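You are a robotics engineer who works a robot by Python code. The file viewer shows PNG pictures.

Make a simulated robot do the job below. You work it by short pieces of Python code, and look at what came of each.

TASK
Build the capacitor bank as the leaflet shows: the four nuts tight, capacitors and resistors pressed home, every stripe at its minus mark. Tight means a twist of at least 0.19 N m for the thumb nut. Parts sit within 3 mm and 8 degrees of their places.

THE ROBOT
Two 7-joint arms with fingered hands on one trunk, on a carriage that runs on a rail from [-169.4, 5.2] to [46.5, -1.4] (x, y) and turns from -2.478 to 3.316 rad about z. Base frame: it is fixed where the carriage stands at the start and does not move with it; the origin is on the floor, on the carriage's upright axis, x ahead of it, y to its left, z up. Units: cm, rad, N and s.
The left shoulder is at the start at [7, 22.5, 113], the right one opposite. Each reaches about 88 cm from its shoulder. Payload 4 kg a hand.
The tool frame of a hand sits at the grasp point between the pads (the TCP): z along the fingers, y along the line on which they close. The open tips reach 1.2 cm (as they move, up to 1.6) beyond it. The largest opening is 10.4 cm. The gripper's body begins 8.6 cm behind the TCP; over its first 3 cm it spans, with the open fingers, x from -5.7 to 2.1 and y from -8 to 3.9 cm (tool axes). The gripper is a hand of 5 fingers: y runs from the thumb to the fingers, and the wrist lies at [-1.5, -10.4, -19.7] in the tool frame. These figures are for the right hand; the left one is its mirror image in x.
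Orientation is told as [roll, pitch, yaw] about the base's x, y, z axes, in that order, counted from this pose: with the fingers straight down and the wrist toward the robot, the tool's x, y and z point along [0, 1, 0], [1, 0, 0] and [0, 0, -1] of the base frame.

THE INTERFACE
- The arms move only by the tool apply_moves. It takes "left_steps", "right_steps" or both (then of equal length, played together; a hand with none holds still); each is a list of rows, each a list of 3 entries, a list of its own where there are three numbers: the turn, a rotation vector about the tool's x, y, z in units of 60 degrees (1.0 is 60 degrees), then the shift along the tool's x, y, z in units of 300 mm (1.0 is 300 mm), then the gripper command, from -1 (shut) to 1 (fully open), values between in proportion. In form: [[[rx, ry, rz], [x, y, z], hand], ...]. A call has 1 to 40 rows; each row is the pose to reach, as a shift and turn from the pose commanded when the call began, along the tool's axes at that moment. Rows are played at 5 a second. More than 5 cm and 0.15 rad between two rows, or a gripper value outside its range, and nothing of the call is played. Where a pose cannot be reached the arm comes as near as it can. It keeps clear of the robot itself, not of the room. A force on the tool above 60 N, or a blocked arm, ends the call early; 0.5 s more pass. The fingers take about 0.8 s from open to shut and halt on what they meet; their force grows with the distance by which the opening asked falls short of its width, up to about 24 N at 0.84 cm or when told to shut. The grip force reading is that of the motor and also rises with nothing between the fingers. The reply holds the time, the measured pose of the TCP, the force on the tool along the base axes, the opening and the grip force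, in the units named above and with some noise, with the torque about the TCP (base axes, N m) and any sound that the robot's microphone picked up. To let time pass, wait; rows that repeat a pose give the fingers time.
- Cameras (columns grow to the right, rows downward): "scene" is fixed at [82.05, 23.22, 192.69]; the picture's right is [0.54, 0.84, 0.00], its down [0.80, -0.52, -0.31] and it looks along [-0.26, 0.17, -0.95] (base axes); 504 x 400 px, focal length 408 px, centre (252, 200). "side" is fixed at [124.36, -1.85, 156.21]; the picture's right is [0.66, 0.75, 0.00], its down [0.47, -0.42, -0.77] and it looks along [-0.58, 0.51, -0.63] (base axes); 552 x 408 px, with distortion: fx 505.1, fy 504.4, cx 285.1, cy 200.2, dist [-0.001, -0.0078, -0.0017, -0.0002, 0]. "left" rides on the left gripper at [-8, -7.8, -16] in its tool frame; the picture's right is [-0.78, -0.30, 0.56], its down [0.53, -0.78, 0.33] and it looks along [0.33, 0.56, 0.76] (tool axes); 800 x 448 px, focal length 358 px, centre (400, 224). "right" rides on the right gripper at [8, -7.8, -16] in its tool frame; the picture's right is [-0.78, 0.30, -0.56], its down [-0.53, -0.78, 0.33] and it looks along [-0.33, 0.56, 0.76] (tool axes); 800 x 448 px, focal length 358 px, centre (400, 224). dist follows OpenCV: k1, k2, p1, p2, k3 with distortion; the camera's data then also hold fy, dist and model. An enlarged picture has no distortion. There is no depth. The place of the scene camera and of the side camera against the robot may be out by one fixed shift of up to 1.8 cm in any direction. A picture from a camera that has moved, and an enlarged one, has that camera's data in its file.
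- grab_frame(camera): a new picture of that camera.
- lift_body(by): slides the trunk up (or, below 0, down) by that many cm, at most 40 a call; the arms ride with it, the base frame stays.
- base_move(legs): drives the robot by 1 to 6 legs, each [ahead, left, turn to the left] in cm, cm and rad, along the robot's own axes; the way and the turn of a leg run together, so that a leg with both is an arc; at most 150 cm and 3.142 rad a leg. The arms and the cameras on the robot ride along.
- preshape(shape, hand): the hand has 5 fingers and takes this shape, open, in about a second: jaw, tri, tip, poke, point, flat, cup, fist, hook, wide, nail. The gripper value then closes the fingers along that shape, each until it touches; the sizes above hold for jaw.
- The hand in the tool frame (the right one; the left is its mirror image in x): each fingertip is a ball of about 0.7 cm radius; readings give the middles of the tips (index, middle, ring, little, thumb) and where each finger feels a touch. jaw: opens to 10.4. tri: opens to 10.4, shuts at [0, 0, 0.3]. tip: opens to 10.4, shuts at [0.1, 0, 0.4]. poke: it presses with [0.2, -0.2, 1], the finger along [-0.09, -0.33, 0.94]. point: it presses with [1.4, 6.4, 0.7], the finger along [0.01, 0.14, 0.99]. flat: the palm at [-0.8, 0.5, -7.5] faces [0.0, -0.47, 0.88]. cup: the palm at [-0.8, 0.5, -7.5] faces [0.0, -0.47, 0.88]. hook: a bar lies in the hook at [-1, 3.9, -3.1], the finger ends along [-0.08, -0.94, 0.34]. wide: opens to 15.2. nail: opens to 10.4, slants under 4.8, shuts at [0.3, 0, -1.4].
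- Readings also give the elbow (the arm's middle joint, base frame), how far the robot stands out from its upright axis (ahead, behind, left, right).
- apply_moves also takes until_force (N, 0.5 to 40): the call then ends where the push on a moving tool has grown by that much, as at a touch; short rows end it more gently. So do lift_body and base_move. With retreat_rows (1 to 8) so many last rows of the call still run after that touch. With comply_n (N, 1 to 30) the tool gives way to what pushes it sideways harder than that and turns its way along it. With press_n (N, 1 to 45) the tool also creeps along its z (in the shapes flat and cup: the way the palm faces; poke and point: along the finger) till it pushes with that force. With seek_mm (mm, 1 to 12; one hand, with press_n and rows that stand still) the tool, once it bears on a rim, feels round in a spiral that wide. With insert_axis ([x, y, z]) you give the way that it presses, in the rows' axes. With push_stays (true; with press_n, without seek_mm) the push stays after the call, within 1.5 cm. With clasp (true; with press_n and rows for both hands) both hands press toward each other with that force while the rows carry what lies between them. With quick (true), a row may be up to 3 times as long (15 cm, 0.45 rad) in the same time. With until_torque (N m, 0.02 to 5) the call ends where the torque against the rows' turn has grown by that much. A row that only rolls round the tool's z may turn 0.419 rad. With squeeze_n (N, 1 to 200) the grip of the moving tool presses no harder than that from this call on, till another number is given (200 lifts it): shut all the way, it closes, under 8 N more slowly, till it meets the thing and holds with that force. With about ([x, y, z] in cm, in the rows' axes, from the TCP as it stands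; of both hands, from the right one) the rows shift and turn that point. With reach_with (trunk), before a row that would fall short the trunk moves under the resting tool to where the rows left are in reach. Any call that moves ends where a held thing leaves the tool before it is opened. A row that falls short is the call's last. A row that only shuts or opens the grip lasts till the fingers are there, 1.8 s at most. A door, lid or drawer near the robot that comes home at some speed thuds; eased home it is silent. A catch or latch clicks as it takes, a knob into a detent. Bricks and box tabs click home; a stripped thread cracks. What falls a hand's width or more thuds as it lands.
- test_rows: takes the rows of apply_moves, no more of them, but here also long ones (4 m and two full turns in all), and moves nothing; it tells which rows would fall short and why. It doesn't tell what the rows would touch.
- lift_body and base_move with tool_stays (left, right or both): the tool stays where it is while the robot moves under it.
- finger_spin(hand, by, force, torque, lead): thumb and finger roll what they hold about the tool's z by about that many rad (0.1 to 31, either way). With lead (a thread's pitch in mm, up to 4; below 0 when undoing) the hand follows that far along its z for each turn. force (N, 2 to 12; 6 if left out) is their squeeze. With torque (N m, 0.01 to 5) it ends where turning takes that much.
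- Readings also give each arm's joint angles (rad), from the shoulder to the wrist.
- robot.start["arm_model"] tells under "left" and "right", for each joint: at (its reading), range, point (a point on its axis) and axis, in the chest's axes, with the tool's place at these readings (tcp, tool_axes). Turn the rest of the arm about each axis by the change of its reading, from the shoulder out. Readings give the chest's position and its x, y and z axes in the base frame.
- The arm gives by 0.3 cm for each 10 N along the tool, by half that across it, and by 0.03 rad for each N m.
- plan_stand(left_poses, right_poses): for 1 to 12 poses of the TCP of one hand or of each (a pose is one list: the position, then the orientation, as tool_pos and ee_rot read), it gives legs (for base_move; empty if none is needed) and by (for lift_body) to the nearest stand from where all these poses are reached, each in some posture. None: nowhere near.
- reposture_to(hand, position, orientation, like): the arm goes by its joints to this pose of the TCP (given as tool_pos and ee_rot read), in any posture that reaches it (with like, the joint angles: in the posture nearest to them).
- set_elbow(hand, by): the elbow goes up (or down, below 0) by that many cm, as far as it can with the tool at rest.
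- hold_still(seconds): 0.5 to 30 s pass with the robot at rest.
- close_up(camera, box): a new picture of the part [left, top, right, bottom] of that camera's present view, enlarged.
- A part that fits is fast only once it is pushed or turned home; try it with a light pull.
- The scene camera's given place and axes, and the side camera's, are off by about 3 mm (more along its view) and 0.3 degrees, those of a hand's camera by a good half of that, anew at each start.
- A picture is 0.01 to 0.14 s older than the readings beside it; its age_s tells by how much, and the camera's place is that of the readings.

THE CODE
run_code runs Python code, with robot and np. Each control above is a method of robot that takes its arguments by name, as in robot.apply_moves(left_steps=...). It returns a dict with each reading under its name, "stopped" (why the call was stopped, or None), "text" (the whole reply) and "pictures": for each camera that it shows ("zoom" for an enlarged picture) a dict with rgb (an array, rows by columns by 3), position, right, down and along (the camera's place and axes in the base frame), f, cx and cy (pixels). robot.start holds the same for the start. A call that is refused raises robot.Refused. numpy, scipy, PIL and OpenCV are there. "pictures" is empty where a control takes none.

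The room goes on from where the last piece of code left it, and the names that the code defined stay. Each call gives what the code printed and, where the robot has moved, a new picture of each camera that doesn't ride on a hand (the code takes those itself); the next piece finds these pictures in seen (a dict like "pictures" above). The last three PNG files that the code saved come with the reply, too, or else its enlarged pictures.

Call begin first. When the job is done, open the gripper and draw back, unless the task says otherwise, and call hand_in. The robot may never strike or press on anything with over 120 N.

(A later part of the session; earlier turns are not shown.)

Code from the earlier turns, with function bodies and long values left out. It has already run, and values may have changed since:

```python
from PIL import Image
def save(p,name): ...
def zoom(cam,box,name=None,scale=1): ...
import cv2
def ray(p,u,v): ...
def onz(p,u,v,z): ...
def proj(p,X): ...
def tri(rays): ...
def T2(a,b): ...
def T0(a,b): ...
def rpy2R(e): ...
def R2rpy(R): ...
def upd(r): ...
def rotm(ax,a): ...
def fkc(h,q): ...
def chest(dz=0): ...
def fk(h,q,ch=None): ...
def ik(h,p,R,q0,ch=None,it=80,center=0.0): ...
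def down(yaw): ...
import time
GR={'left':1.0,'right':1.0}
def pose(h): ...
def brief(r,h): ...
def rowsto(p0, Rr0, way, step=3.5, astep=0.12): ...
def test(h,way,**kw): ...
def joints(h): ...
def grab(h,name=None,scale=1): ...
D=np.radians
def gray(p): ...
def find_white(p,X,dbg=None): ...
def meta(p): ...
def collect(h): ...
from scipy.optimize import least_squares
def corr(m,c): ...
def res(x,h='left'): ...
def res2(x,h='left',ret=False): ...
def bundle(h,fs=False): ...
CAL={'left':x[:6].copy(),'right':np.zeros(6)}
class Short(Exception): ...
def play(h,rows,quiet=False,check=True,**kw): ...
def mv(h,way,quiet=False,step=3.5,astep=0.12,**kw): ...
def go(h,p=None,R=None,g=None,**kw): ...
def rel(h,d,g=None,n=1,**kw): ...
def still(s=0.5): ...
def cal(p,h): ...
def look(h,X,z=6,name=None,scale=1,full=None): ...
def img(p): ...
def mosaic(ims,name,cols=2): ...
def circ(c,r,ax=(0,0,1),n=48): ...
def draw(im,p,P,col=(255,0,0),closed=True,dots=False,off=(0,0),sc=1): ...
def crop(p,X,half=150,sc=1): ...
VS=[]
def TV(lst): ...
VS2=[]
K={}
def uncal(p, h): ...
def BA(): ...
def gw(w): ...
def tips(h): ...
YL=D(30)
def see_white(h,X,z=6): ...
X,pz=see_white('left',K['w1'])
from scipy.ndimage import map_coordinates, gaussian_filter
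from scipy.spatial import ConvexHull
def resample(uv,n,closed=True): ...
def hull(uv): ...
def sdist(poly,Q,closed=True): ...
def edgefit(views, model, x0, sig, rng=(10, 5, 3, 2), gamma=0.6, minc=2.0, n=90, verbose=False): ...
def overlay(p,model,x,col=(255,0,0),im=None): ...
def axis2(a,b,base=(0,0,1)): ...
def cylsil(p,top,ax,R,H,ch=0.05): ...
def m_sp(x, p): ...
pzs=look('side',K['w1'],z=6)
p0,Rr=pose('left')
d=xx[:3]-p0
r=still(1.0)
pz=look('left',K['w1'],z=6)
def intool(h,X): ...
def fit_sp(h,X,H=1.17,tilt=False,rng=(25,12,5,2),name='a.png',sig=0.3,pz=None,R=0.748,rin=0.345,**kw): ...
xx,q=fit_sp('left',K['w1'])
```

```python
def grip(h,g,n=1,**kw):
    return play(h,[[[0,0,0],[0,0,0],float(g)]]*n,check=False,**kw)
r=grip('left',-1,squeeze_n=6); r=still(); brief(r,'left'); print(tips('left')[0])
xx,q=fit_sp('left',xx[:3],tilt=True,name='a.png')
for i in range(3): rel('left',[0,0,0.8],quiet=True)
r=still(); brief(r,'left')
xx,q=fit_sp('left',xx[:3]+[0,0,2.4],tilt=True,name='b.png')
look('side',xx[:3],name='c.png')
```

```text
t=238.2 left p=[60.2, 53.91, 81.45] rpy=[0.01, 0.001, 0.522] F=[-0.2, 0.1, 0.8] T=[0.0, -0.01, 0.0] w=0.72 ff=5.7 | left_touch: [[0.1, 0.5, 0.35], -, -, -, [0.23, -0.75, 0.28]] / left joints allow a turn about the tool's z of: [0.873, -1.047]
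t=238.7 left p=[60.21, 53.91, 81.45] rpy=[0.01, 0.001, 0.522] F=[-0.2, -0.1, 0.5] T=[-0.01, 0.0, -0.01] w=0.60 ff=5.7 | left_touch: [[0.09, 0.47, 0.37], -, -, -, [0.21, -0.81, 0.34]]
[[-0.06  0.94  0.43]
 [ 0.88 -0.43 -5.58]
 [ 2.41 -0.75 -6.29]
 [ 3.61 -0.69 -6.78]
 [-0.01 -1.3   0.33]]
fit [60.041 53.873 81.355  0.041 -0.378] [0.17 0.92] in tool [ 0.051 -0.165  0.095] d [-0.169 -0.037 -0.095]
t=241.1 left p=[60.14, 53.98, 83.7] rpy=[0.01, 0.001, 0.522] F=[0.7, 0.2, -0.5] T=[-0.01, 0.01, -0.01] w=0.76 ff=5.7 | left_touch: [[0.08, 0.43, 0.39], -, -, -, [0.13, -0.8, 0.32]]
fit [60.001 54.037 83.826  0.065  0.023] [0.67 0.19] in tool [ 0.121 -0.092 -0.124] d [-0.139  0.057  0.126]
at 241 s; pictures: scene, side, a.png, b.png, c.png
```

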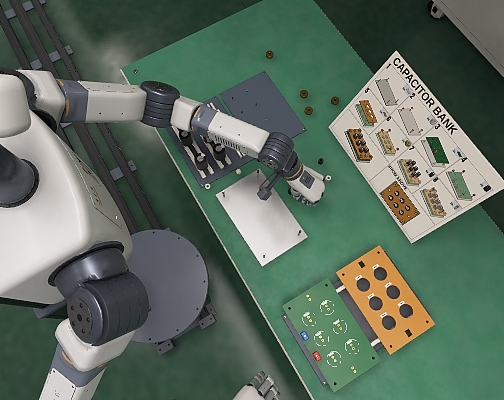

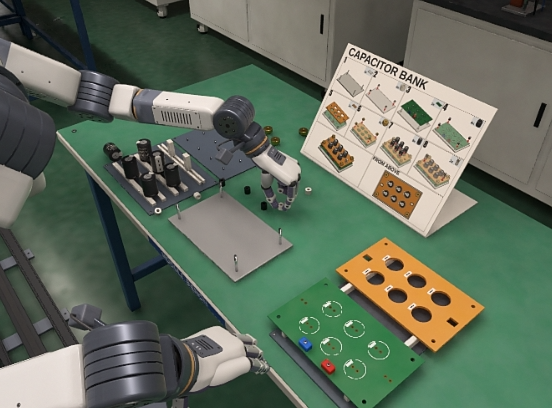

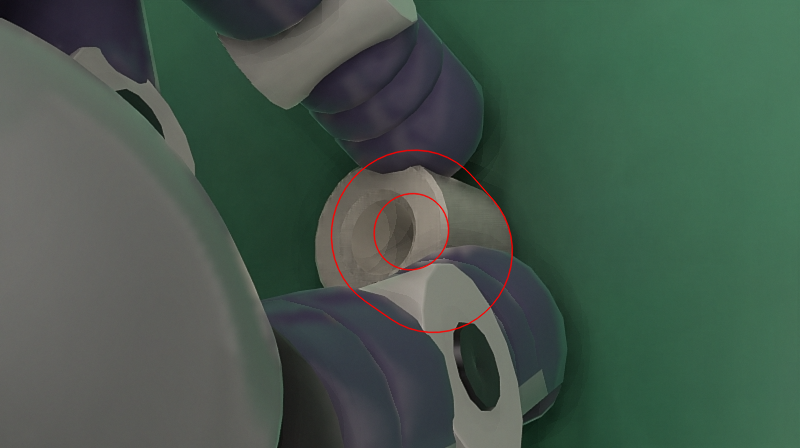

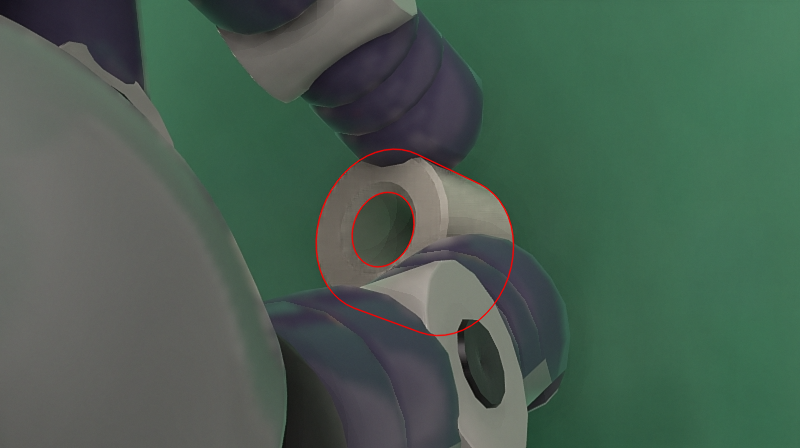

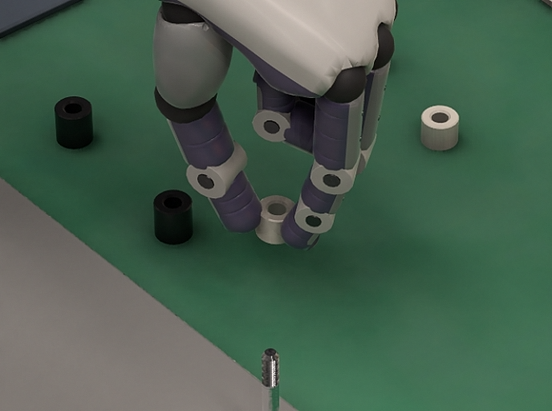

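```python
def m_stud(x,p):  # tip xyz, r_top, r, chamfer h, length
    c=np.array(x[:3]); return [hull(proj(p,np.vstack([circ(c,x[3]),circ(c-[0,0,x[5]],x[4]),circ(c-[0,0,x[6]],x[4])]))),proj(p,circ(c,x[3]))]
ims=[]
for v,k in [(VS[2],4),(VS[1],4),(VS2[0],1),(VS2[1],1)]:
    xs,q=edgefit([v[k]],m_stud,np.r_[K['s%dt'%k],0.19,0.3,0.2,4.5],[0.2,0.2,1e-4,0.05,0.05,0.1,0.2],rng=(8,4,2)); print(xs,q); ims.append(overlay(v[k],m_stud,xs))
mosaic(ims,'a.png',4)
held=intool('left',xx[:3])
go('left',[60.1,54,89],down(YL),quiet=True)
go('left',[*K['s3t'][:2],89.5],down(YL),quiet=True); go('left',[*K['s3t'][:2],88.4],down(YL)); still(); joints('left')
pz=look('left',K['s3t']+[0,0,1],z=5); save(pz,'b.png'); look('side',K['s3t'],name='c.png')
```

```text
[67.207 36.161 85.308  0.204  0.295  0.238  4.487] [0.87 0.27]
[67.157 36.031 85.308  0.201  0.293  0.216  4.466] [0.84 0.25]
[46.279 35.966 85.308  0.203  0.292  0.202  4.477] [0.76 0.35]
[46.075 36.148 85.308  0.218  0.296  0.217  4.49 ] [0.79 0.41]
t=243.6 left p=[67.22, 47.79, 88.37] rpy=[-0.007, -0.001, 0.523] F=[-1.1, -0.3, -0.6] T=[-0.01, 0.01, 0.04] w=0.76 ff=5.9 | left_touch: [[0.04, 0.52, 0.46], -, -, -, [0.14, -0.82, 0.26]] / left joints allow a turn about the tool's z of: [1.047, -0.873]
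left q [ 1.04  -0.087 -1.424  1.299  0.806 -0.981  0.354] margin [1.93 0.31 1.14 1.21 2.06 1.03 2.65] elbow [26.46, 34.91, 107.92] chest z 125.01
at 244 s; pictures: scene, side, a.png, b.png, c.png
```

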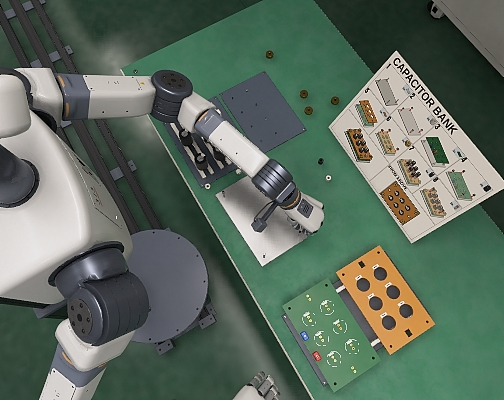

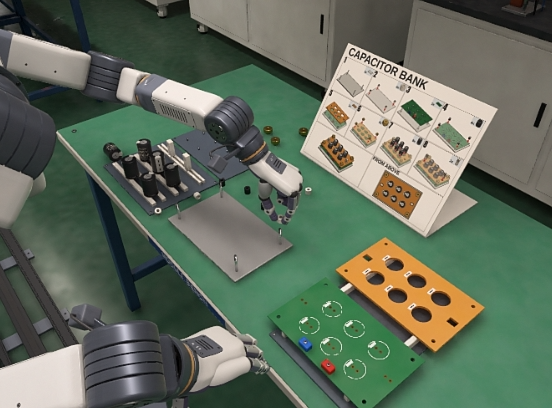

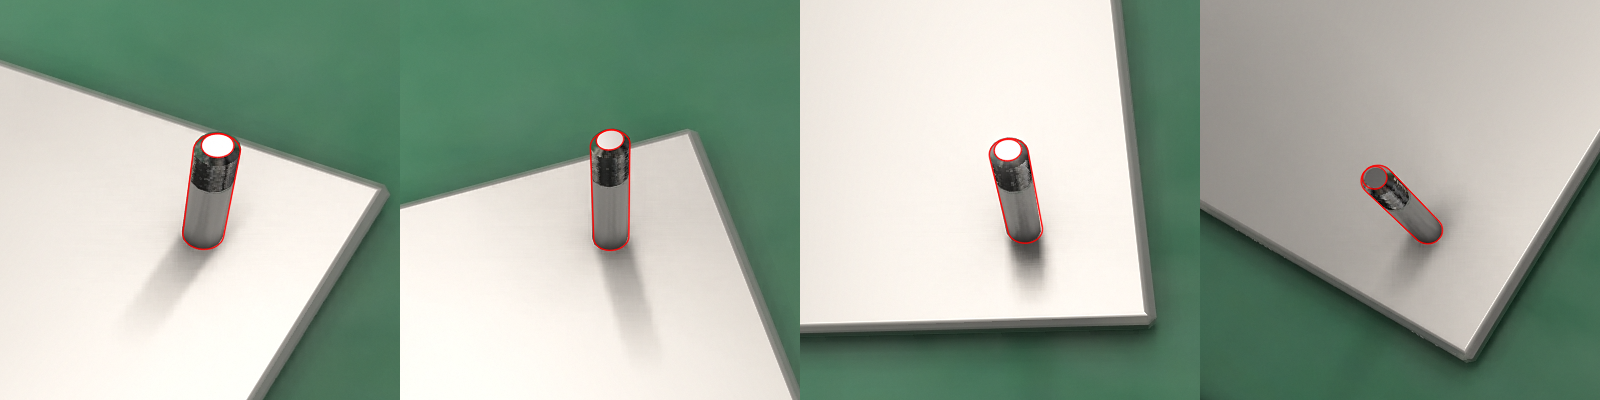

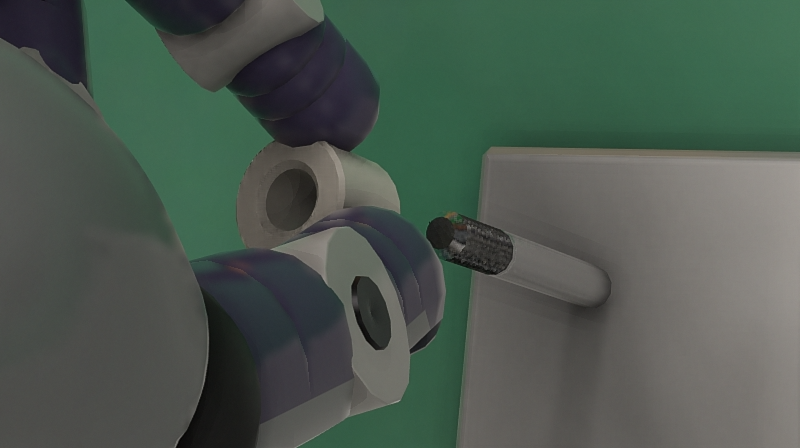

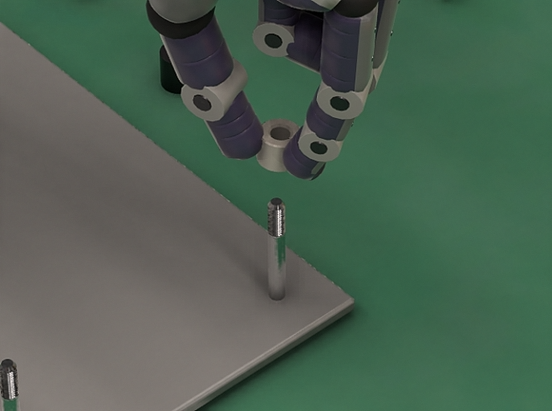

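```python
def fit_stud(p,X,L=4.5,rng=(14,8,4,2)):
    xs,q=edgefit([p],m_stud,np.r_[X,0.205,0.294,0.22,L],[0.3,0.3,1e-4,1e-4,1e-4,1e-4,1e-4],rng=rng); return xs,q
def shifted(p,d): o=dict(p); o['position']=p['position']+d; return o
def sp_vs_stud(h,k,held,H=1.17,L=4.5,cams=('side',),name='a.png'):
    S_=K['s%dt'%k]; p0,Rr=pose(h); Xs=p0+Rr@held
    V=[look(h,(S_+Xs)/2,z=5)]+[crop(look(c,(S_+Xs)/2),(S_+Xs)/2,100,2) for c in cams]; V2=[];sh=[]
    for p in V:
        xs,q=fit_stud(p,S_,L); sh.append(S_-xs[:3]); V2.append(shifted(p,sh[-1])); print('stud',xs[:3],q)
    x0=np.r_[Xs+sh[0],0,0,0.748,H,0.345]
    xx,q=edgefit(V2,m_sp,x0,[0.2,0.2,0.2,0.1,0.1,1e-4,1e-4,1e-4],rng=(10,6,3,2))
    bot=xx[:3]-axis2(*xx[3:5])*H
    print('spacer',xx[:5],q,'bottom-stud',bot-S_,'held',Rr.T@(xx[:3]-sh[0]-p0))
    mosaic([overlay(p,m_sp,xx,im=overlay(p,m_stud,np.r_[S_,0.205,0.294,0.22,L],(255,255,0))) for p in V2],name,2)
    return bot-S_,Rr.T@(xx[:3]-sh[0]-p0),xx
d,held,xx=sp_vs_stud('left',3,held)
```

```text
stud [67.153 47.69  85.309] [0.68 0.54]
stud [67.084 47.683 85.309] [0.61 0.3 ]
spacer [66.91  47.68  88.292  0.07  -0.004] [0.16 0.85] bottom-stud [-0.28  -0.005  1.816] held [ 0.112 -0.092 -0.073]
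at 244 s; pictures: a.png
```

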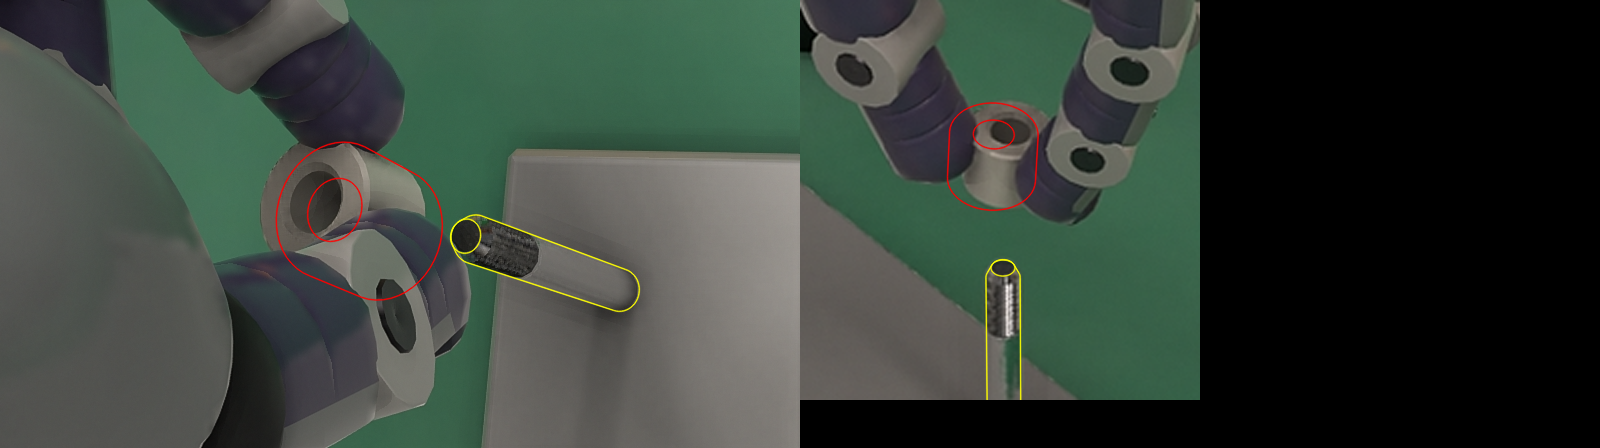

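```python
def coarse(views,model,x0,sig,N=300,blur=3.0,gamma=0.6,iters=4,seed=0,n=60):
    rs=np.random.RandomState(seed); x0=np.array(x0,float); sig=np.array(sig,float); GS=[]
    for p in views:
        I=(np.asarray(p['rgb'])/255.)**gamma*255
        gx=np.stack([gaussian_filter(I[...,c],1.0,order=(0,1)) for c in range(3)]); gy=np.stack([gaussian_filter(I[...,c],1.0,order=(1,0)) for c in range(3)])
        xx_,xy,yy=(gx*gx).sum(0),(gx*gy).sum(0),(gy*gy).sum(0); m=xx_+yy+30
        GS.append([gaussian_filter(a/m,blur) for a in ((xx_-yy),2*xy)])
    def score(x):
        t=0;k=0
        for p,(c2,s2) in zip(views,GS):
            for c in model(x,p):
                c,cl=(c if isinstance(c,tuple) else (c,True)); P,Nn=resample(c,n,cl); co=[P[:,1]-0.5,P[:,0]-0.5]
                v=map_coordinates(c2,co,order=1)*(Nn[:,0]**2-Nn[:,1]**2)+map_coordinates(s2,co,order=1)*2*Nn[:,0]*Nn[:,1]
                t+=np.maximum(v,0).mean();k+=1
        return t/k-0.002*(((x-x0)/sig)**2).sum()
    pop=[(score(x0),x0)]
    for i in range(N): x=x0+sig*rs.randn(len(x0))*0.8; pop.append((score(x),x))
    for it in range(iters):
        pop=sorted(pop,key=lambda a:-a[0])[:8]
        for i in range(N//2): x=pop[i%8][1]+sig*rs.randn(len(x0))*0.35*0.6**it; pop.append((score(x),x))
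    return max(pop,key=lambda a:a[0])[1]
def rfit(views,model,x0,sig,rng=(5,3,2),**kw):
    xc=coarse(views,model,x0,sig,**kw); return edgefit(views,model,xc,sig,rng=rng)
def sp_vs_stud(h,k,held,H=1.17,L=4.5,cams=('side',),name='a.png',tilt=(0,0)):
    S_=K['s%dt'%k]; p0,Rr=pose(h); Xs=p0+Rr@held
    V=[look(h,(S_+Xs)/2,z=5)]+[crop(look(c,(S_+Xs)/2),(S_+Xs)/2,100,2) for c in cams]; V2=[];sh=[]
    for p in V:
        xs,q=rfit([p],m_stud,np.r_[S_,0.205,0.294,0.22,L],[0.15,0.15,1e-4,1e-4,1e-4,1e-4,1e-4],N=80); sh.append(S_-xs[:3]); V2.append(shifted(p,sh[-1])); print('stud',xs[:3],q)
    x0=np.r_[Xs+sh[0],*tilt,0.748,H,0.345]
    xx,q=rfit(V2,m_sp,x0,[0.2,0.2,0.15,0.15,0.15,1e-4,1e-4,1e-4])
    bot=xx[:3]-axis2(*xx[3:5])*H
    print('spacer',xx[:5],q,'bottom-stud',bot-S_,'held',Rr.T@(xx[:3]-sh[0]-p0))
    mosaic([overlay(p,m_sp,xx,im=overlay(p,m_stud,np.r_[S_,0.205,0.294,0.22,L],(255,255,0))) for p in V2],name,2)
    return bot-S_,Rr.T@(xx[:3]-sh[0]-p0),xx
t=time.time(); d,held,xx=sp_vs_stud('left',3,held); print(time.time()-t); r=still(); brief(r,'left')
```

```text
stud [67.155 47.697 85.309] [0.7  0.61]
stud [67.084 47.683 85.309] [0.66 0.3 ]
spacer [66.99  47.98  88.231  0.047  0.052] [0.64 0.21] bottom-stud [-0.173  0.23   1.755] held [ 0.337  0.132 -0.013]
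17.51276969909668
t=244.6 left p=[67.09, 47.61, 88.24] rpy=[-0.005, 0.001, 0.523] F=[-1.0, 0.3, 0.2] T=[-0.02, 0.01, 0.01] w=0.76 ff=5.7 | left_touch: [[0.01, 0.5, 0.39], -, -, -, [0.09, -0.83, 0.35]]
at 245 s; pictures: scene, side, a.png
```

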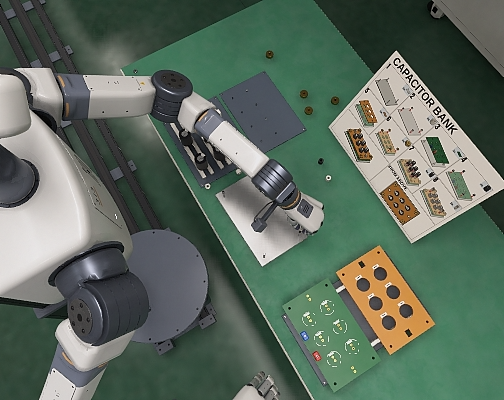

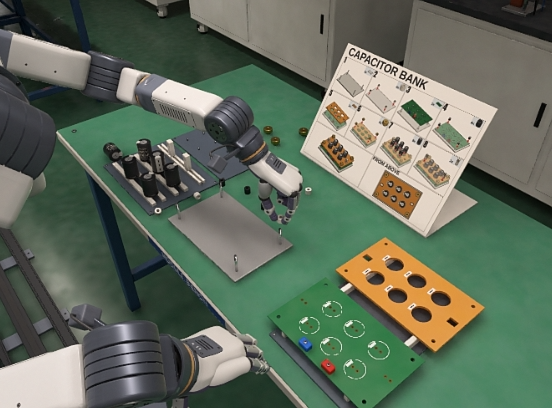

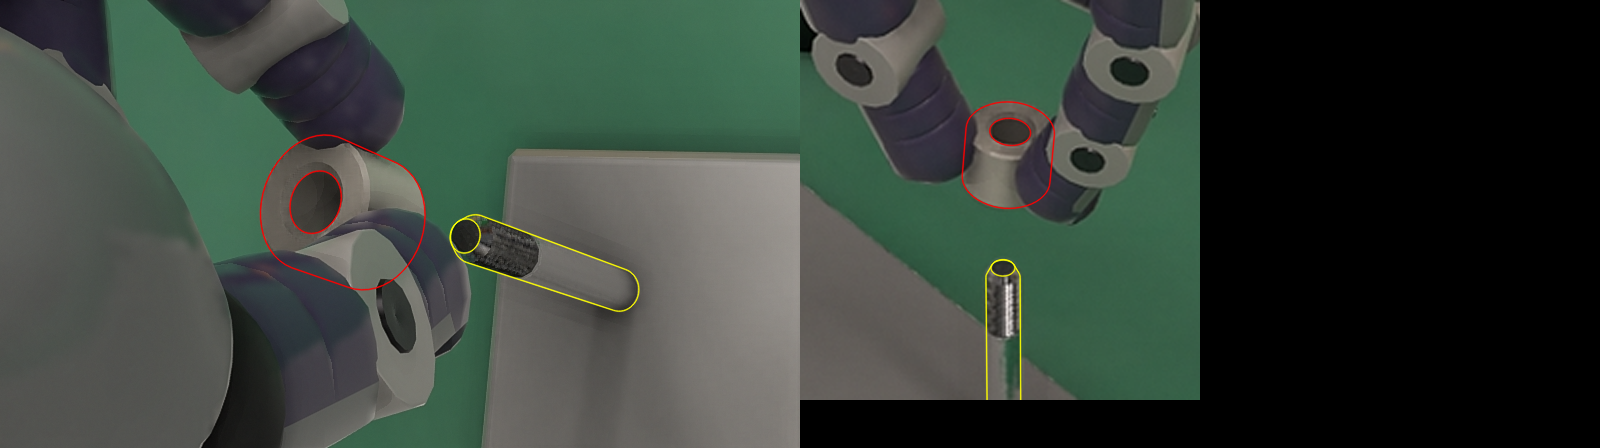

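```python
def camtool(p,h):
    p0,Rr=pose(h); return Rr.T@(np.array(p['position'])-p0),Rr.T@np.array([p['right'],p['down'],p['along']]).T
for i in range(2):
    f=grab('left'); print(*camtool(f,'left'),f['position'])
    z=zoom('left',[350,220,450,280]); print(camtool(z,'left')[0],z['position'],z['f'],z['cx'],z['cy'])
pz=look('left',K['s3t']+[0,0,3],z=6)
p0,Rr=pose('left')
im=img(pz); draw(im,pz,circ(p0+Rr@np.array([0.121,-0.092,-0.124+0.06]),0.345))
for t in tips('left')[1][[0,4]]: draw(im,pz,circ(t,0.7,t-pz['position']),(255,255,0))
Image.fromarray(im).save('a.png'); print(tips('left')[0])
```

```text
[ -7.995  -7.511 -16.123] [[-0.776  0.535  0.334]
 [-0.295 -0.777  0.556]
 [ 0.557  0.334  0.761]] [ 64.55  37.01 104.41]
[ -7.995  -7.511 -16.123] [ 64.55  37.01 104.41] 2671.7 400.0 29.9
[ -7.995  -7.511 -16.123] [[-0.776  0.535  0.334]
 [-0.295 -0.777  0.556]
 [ 0.557  0.334  0.761]] [ 64.55  37.01 104.41]
[ -7.995  -7.511 -16.123] [ 64.55  37.01 104.41] 2671.7 400.0 29.9
[[-0.19  0.9   0.43]
 [ 0.89 -0.31 -5.8 ]
 [ 2.52 -0.42 -6.52]
 [ 3.65 -0.51 -6.99]
 [ 0.   -1.35  0.23]]
at 245 s; pictures: a.png
```

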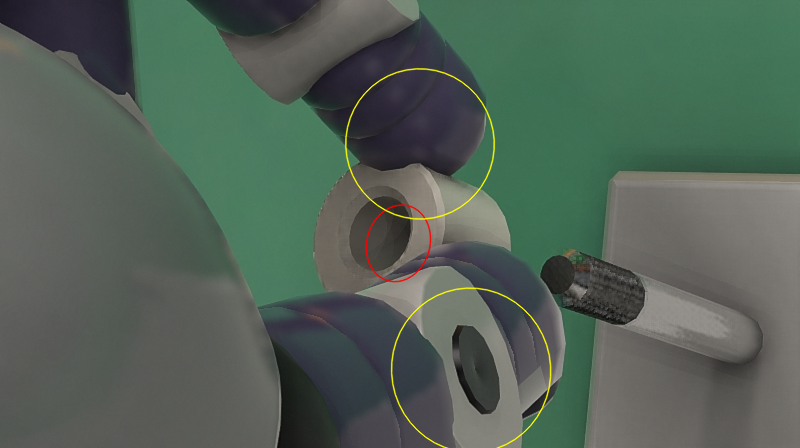

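```python
RCT={'left':np.array([[-0.776,0.535,0.334],[-0.295,-0.777,0.556],[0.557,0.334,0.761]])}
U,_,Vt=np.linalg.svd(RCT['left']); RCT['left']=U@Vt
CT={'left':np.array([-8,-7.8,-16.]),'right':np.array([8,-7.8,-16.])}
RCT['right']=camtool(grab('right'),'right')[1]; U,_,Vt=np.linalg.svd(RCT['right']); RCT['right']=U@Vt; print(RCT['right'])
CTLOG={'left':[],'right':[]}
def cal(p,h):
    o=corr(p,CAL[h])
    if h in CT:
        Rc=np.array([p['right'],p['down'],p['along']],float).T; U,_,Vt=np.linalg.svd(Rc); Rt=U@Vt@RCT[h].T
        o['tR']=Rt; o['tp']=np.array(p['position'])-Rt@CT[h]
        c=camtool(p,h)[0]
        if not CTLOG[h] or np.abs(CTLOG[h][-1]-c).max()>1e-3: CTLOG[h].append(c)
    return o
def intool(p,X): return p['tR'].T@(np.asarray(X)-p['tp'])
def fromtool(p,v): return p['tp']+p['tR']@np.asarray(v,float)
def sp_vs_stud(h,k,held,H=1.17,L=4.5,cams=('side',),name='a.png',tilt=(0,0)):
    S_=K['s%dt'%k]; p0,Rr=pose(h); Xs=p0+Rr@held
    V=[look(h,(S_+Xs)/2,z=5)]+[crop(look(c,(S_+Xs)/2),(S_+Xs)/2,100,2) for c in cams]; V2=[];sh=[]
    Xs=fromtool(V[0],held)
    for p in V:
        xs,q=rfit([p],m_stud,np.r_[S_,0.205,0.294,0.22,L],[0.15,0.15,1e-4,1e-4,1e-4,1e-4,1e-4],N=60); sh.append(S_-xs[:3]); V2.append(shifted(p,sh[-1])); print('stud',xs[:3],q)
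    x0=np.r_[Xs+sh[0],*tilt,0.748,H,0.345]
    xx,q=rfit(V2,m_sp,x0,[0.12,0.12,0.12,0.1,0.1,1e-4,1e-4,1e-4],N=160)
    bot=xx[:3]-axis2(*xx[3:5])*H; held=intool(V[0],xx[:3]-sh[0])
    print('spacer',xx[:5],q,'bottom-stud',bot-S_,'held',held)
    mosaic([overlay(p,m_sp,xx,im=overlay(p,m_stud,np.r_[S_,0.205,0.294,0.22,L],(255,255,0))) for p in V2],name,2)
    return bot-S_,held,xx
held=np.array([0.33,-0.157,0.11])
rel('left',[0.173,-0.23,-0.6],quiet=True); rel('left',[0,0,-0.6]); still()
d,held,xx=sp_vs_stud('left',3,held,tilt=xx[3:5])
```

```text
[[-0.776 -0.536 -0.334]
 [ 0.297 -0.777  0.556]
 [-0.557  0.332  0.762]]
t=245.9 left p=[67.33, 47.58, 87.2] rpy=[-0.005, 0.001, 0.523] F=[0.1, 0.0, 0.4] T=[-0.01, -0.01, 0.02] w=0.74 ff=6.1 | left_touch: [[0.04, 0.43, 0.33], -, -, -, [0.1, -0.79, 0.3]] / left joints allow a turn about the tool's z of: [1.047, -0.873]
stud [67.058 47.907 85.309] [0.26 0.61]
stud [67.059 47.695 85.309] [0.32 0.4 ]
spacer [67.112 47.538 87.01   0.032  0.047] [0.43 0.26] bottom-stud [-0.034 -0.206  0.533] held [ 0.307 -0.164  0.132]
at 246 s; pictures: scene, side, a.png
```

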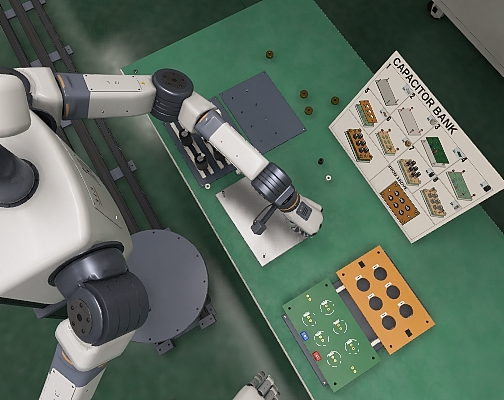

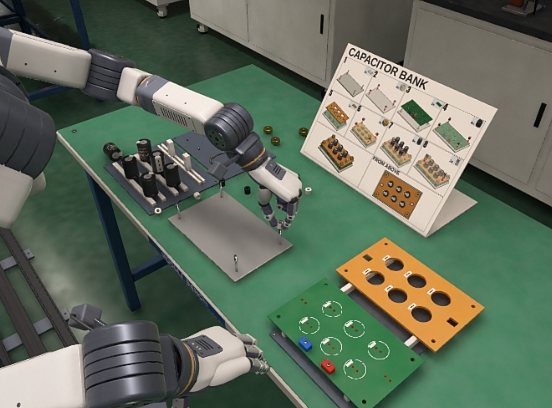

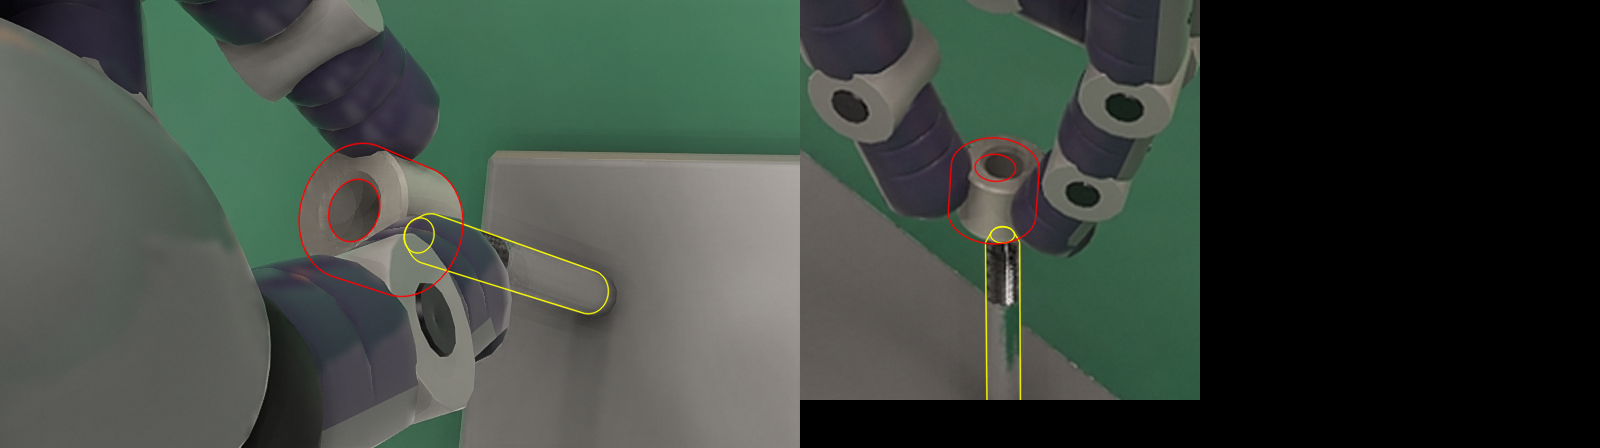

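```python
rel('left',[0.03,0.08,-0.2],quiet=True)
r=rel('left',[0,0,-1.8],n=12,until_force=3); r=still(); brief(r,'left')
mosaic([img(look('left',K['s3t'],z=5)),img(look('side',K['s3t']))],'a.png')
```

```text
t=249.7 left p=[67.28, 47.48, 85.17] rpy=[-0.005, 0.001, 0.523] F=[0.3, 0.4, -0.7] T=[0.03, -0.01, -0.01] w=0.74 ff=6.2 | left_touch: [[-0.02, 0.43, 0.38], -, -, -, [0.14, -0.8, 0.34]] / left joints allow a turn about the tool's z of: [0.873, -0.873]
t=250.2 left p=[67.27, 47.48, 85.17] rpy=[-0.005, 0.001, 0.523] F=[-0.1, -0.3, -0.8] T=[0.0, -0.02, 0.01] w=0.74 ff=5.6 | left_touch: [[0.0, 0.37, 0.42], -, -, -, [0.06, -0.83, 0.28]]
at 250 s; pictures: scene, side, a.png
```

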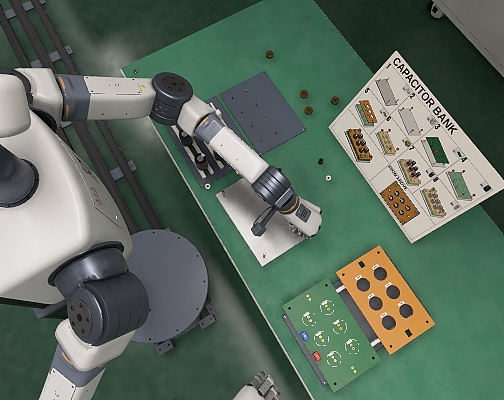

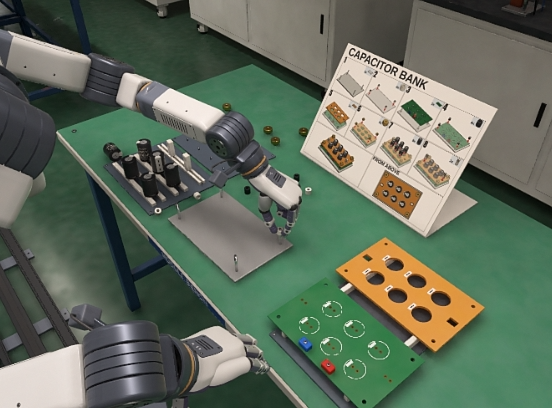

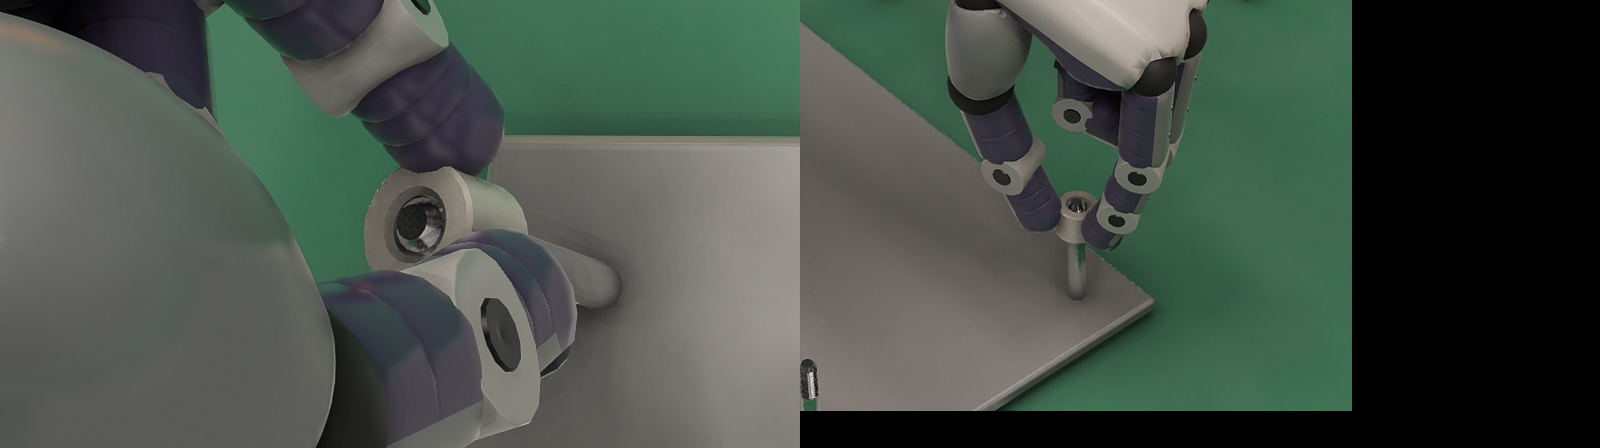

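```python
r=rel('left',[0,0,-2.6],n=6,until_force=3)
r=rel('left',[0,0,-0.8],n=6,until_force=3)
grip('left',gw(2.8)); rel('left',[0,0,7]); still()
mosaic([img(look('left',K['s3t']-[0,0,2],z=5)),img(look('side',K['s3t']))],'a.png')
```

```text
t=251.9 left p=[67.33, 47.56, 82.54] rpy=[-0.005, 0.001, 0.523] F=[0.1, -0.6, -0.1] T=[0.04, -0.01, 0.01] w=0.61 ff=2.9 | left_touch: [[0.03, 0.35, 0.45], -, -, -, [0.06, -0.77, 0.33]] / left joints allow a turn about the tool's z of: [0.873, -0.698]
t=253.5 left p=[67.4, 47.49, 82.34] rpy=[-0.006, -0.001, 0.524] F=[0.6, -0.5, 0.4] T=[-0.03, -0.01, 0.0] w=0.58 ff=4.7 STOP:stopped in row 5 (left hand): the force on the tool changed by as much as was asked; the commanded pose now lies on the row's line, as far along as the tool got | left_touch: [[-0.02, 0.32, 0.38], -, -, -, [0.11, -0.83, 0.23]] / left joints allow a turn about the tool's z of: [0.873, -0.698] / stopped in row 5 (left hand): the force on the tool changed by as much as was asked; the commanded pose now lies on the row's line, as far along as the tool got
t=255.0 left p=[67.22, 47.57, 82.49] rpy=[-0.005, -0.005, 0.524] F=[-1.1, 3.7, 5.9] T=[-0.03, 0.04, -0.04] w=2.53 ff=0.1 | left_touch: [-, [0.44, 0.04, -2.66], -, -, -] / left joints allow a turn about the tool's z of: [0.873, -0.698]
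t=255.9 left p=[67.54, 47.43, 89.28] rpy=[-0.006, -0.001, 0.525] F=[-0.6, -0.6, -0.3] T=[0.01, -0.01, -0.01] w=2.48 ff=0.1 | left joints allow a turn about the tool's z of: [1.047, -0.873]
at 256 s; pictures: scene, side, a.png
```

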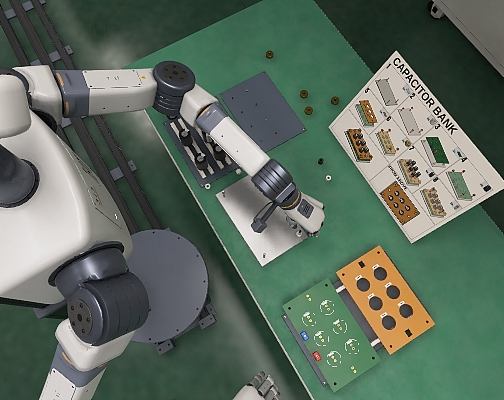

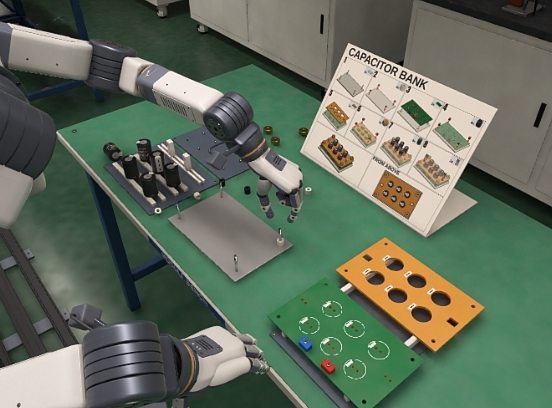

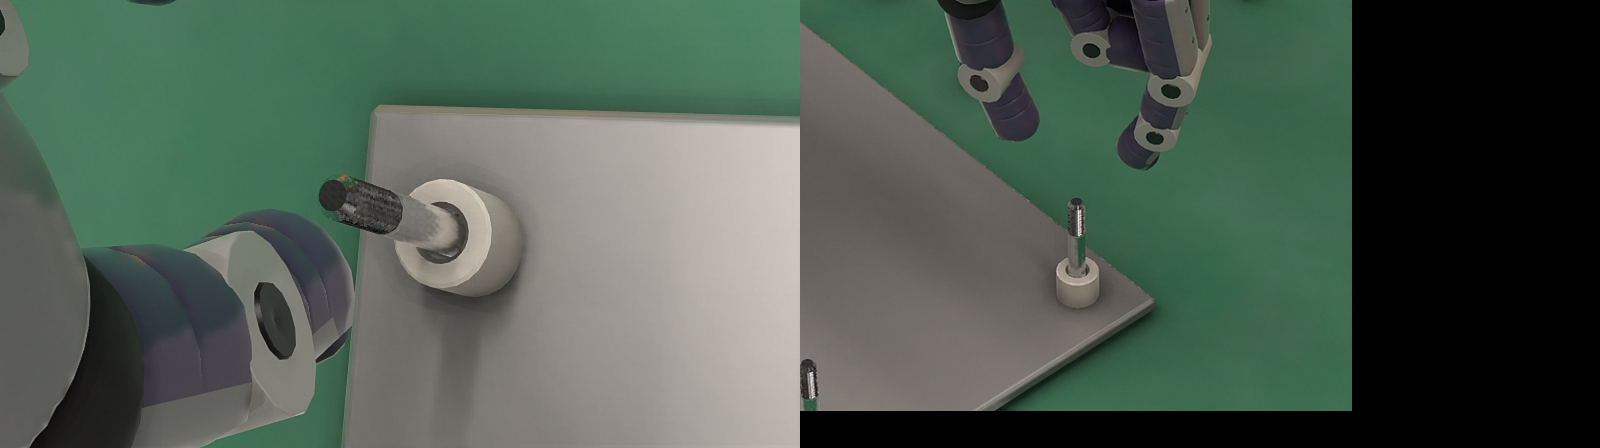

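```python
def see_sp(h,X,H=1.17,sig=0.15,name=None,zfix=False,tilt=None,gamma=0.6):
    pz=look(h,X,z=6); t=1e-4 if tilt is None else 0.1; tl=(0,0) if tilt is None else tilt
    xx,q=rfit([pz],m_sp,np.r_[X,*tl,0.748,H,0.345],[sig,sig,1e-4 if zfix else 0.08,t,t,1e-4,1e-4,1e-4],N=100,gamma=gamma)
    if name: Image.fromarray(overlay(pz,m_sp,xx)).save(name)
    return xx,q,pz
def servo_pick(h,see,X,R,tgt,g,stages=(3.5,1.2,0,0,0),tol=(0.07,0.15,0.08)):
    # bring object point X to tool coords tgt; stages: heights above the final pose along -tool z
    X=np.array(X,float); tgt=np.array(tgt,float)
    go(h,X-R@tgt-R[:,2]*stages[0],R,g,quiet=True); still()
    for i,s_ in enumerate(list(stages[1:])+[None]):
        xx,q,pz=see(X); v=intool(pz,xx[:3]); e=v-tgt
        print(' stage',i,'X',xx[:5],q,'err',e)
        if q[0]<0.35: raise Exception('bad fit')
        if stages[i]==0 and (np.abs(e)<tol).all(): break
        if s_ is None: break
        e[2]-=s_
        if stages[i]==0: e*=0.8
        rel(h,pz['tR']@e,quiet=True); still()
    return xx,pz
YL=D(40)
go('left',[*K['w2'][:2],90],down(YL),gw(3.0),quiet=True)
xx,pz=servo_pick('left',lambda X:see_sp('left',X,name='a.png'),K['w2'],down(YL),[0,-0.05,0.1],gw(3.0))
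```

```text
stage 0 X [57.761 64.582 81.21   0.    -0.   ] [0.96 0.17] err [ 0.034 -0.033  3.65 ]
 stage 1 X [57.839 64.52  81.3    0.    -0.   ] [0.92 0.16] err [0.082 0.006 1.163]
 stage 2 X [57.749 64.631 81.341  0.     0.   ] [0.92 0.2 ] err [-0.001  0.037  0.082]
 stage 3 X [57.794 64.601 81.262  0.     0.   ] [0.91 0.19] err [-0.035 -0.045  0.071]
at 263 s; pictures: scene, side, a.png
```

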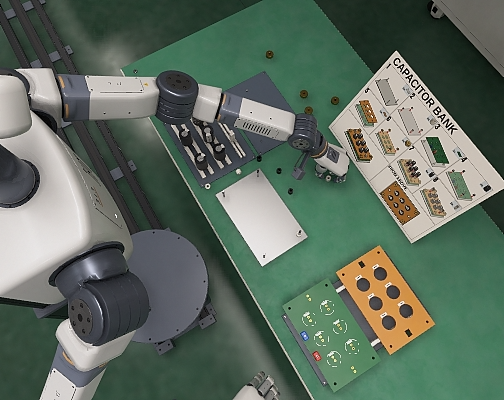

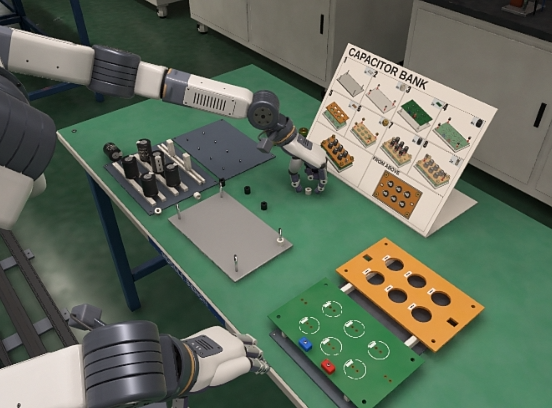

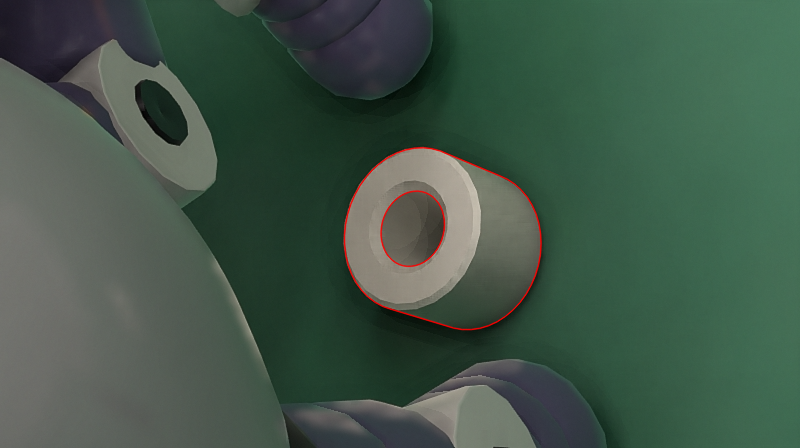

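```python
r=grip('left',-1,squeeze_n=5)
rel('left',[0,0,2.4],n=3,quiet=True); rel('left',[0,0,6],quiet=False)
YL=D(25)
go('left',[*K['s4t'][:2],89.7],down(YL),quiet=True); rel('left',[0,0,-1.1]); still(); joints('left')
d,held,xx=sp_vs_stud('left',4,np.array([0,-0.15,0.15]))
```

```text
t=263.9 left p=[57.78, 64.77, 81.3] rpy=[-0.002, -0.01, 0.705] F=[0.6, 0.5, 0.1] T=[-0.04, 0.0, 0.01] w=0.53 ff=5.1 | left_touch: [[0.03, 0.77, 0.48], -, -, -, [0.0, -0.82, 0.47]] / left joints allow a turn about the tool's z of: [0.0, 0.0]
t=265.8 left p=[57.94, 64.83, 89.68] rpy=[0.0, -0.009, 0.704] F=[-0.2, -0.7, 0.1] T=[0.02, 0.01, -0.02] w=0.51 ff=4.6 | left_touch: [[-0.01, 0.69, 0.46], -, -, -, [0.02, -0.67, 0.45]] / left joints allow a turn about the tool's z of: [0.524, -1.222]
t=268.7 left p=[66.95, 35.9, 88.84] rpy=[-0.003, 0.009, 0.436] F=[0.1, -0.1, 0.5] T=[0.0, 0.02, 0.01] w=0.51 ff=5.1 | left_touch: [[0.02, 0.72, 0.59], -, -, -, [0.02, -0.68, 0.41]] / left joints allow a turn about the tool's z of: [1.571, -0.873]
left q [ 1.086 -0.044 -1.621  1.655  0.707 -1.061  0.674] margin [1.88 0.36 0.94 0.86 2.16 0.95 2.33] elbow [24.9, 35.69, 108.91] chest z 124.99
stud [67.107 35.994 85.308] [0.66 0.53]
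stud [67.122 36.108 85.308] [0.38 0.5 ]
spacer [67.085 35.894 88.718  0.044  0.015] [0.71 0.19] bottom-stud [-0.112 -0.232  2.241] held [-0.041 -0.036  0.175]
at 269 s; pictures: scene, side, a.png
```

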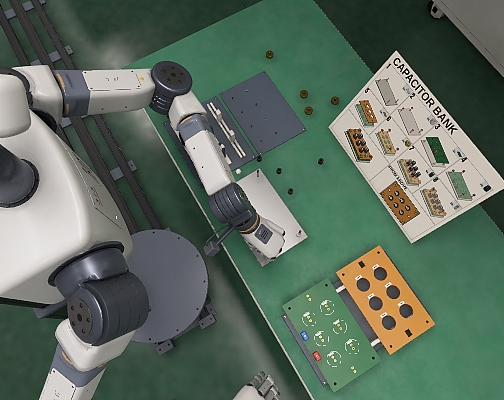

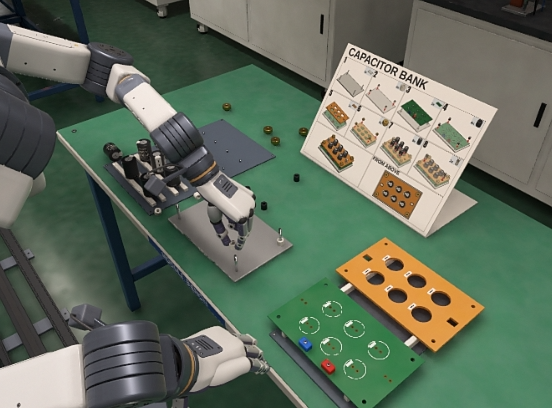

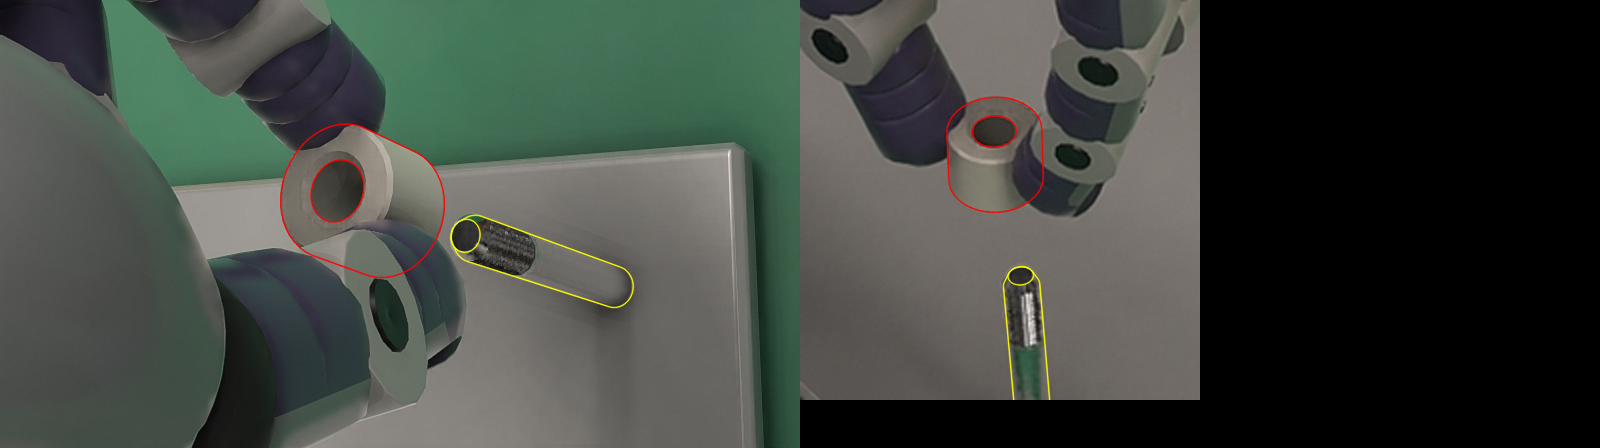

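```python
def nudge(h,d,up=0.7,axis=(0,0,1)):
    p0,Rr=pose(h); d=np.array(d,float); a=np.array(axis,float)
    dd=d-a*(d@a); top=p0+dd+a*max(up+(d@a),0)
    mv(h,[(top,Rr,GR[h]),(top,Rr,GR[h]),(p0+d,Rr,GR[h],2)],quiet=True); still()
nudge('left',[-d[0],-d[1],-0.2])
d,held,xx=sp_vs_stud('left',4,held,tilt=xx[3:5])
```

```text
stud [67.101 36.075 85.308] [0.68 0.51]
stud [67.127 36.106 85.308] [0.38 0.42]
spacer [67.248 36.16  88.399  0.036  0.012] [0.67 0.28] bottom-stud [0.06  0.038 1.922] held [-0.004  0.001  0.25 ]
at 271 s; pictures: scene, side, a.png
```

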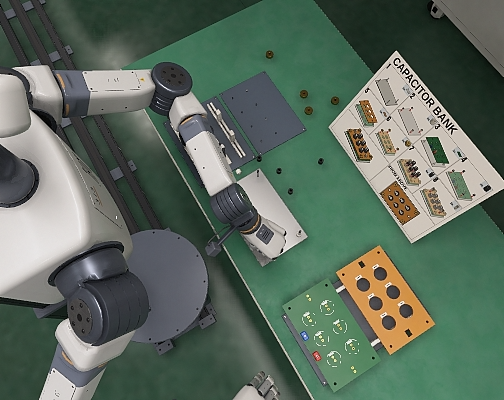

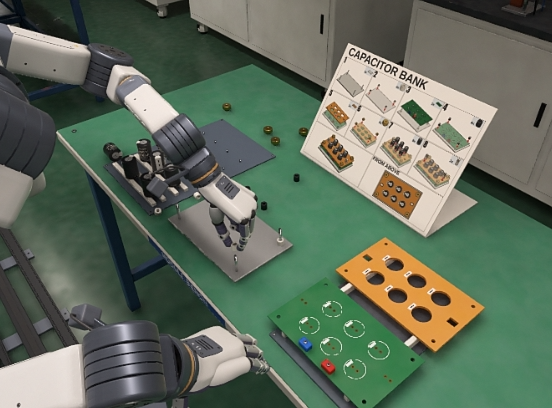

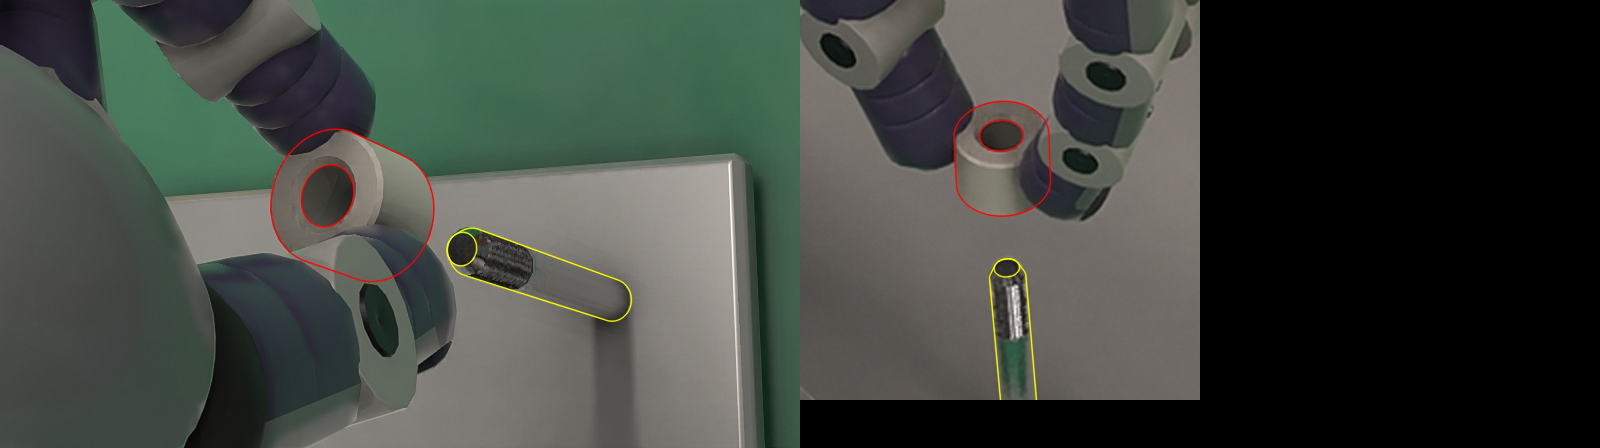

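```python
def drop_on(h,k,d,zrel=83.3):
    rel(h,[-d[0]*0.6,-d[1]*0.6,-(d[2]-0.4)],n=2,quiet=True)
    r=rel(h,[0,0,-1.6],n=10,until_force=3,quiet=True)
    if r['stopped']: return False
    r=rel(h,[0,0,zrel-pose(h)[0][2]],n=5,until_force=3)
    if r['stopped']: return False
    grip(h,gw(2.6),quiet=True); rel(h,[0,0,7],quiet=True); still()
    return True
ok=drop_on('left',4,d); print(ok)
mosaic([img(look('left',K['s4t']-[0,0,2],z=5)),img(look('side',K['s4t']))],'a.png')
```

```text
t=275.6 left p=[67.22, 36.23, 83.27] rpy=[0.002, 0.004, 0.438] F=[-0.5, 0.2, -0.5] T=[0.02, 0.01, -0.01] w=0.44 ff=5.5 | left_touch: [[-0.01, 0.67, 0.46], -, -, -, [-0.13, -0.89, 0.33]] / left joints allow a turn about the tool's z of: [1.396, -0.873]
True
at 278 s; pictures: scene, side, a.png
```

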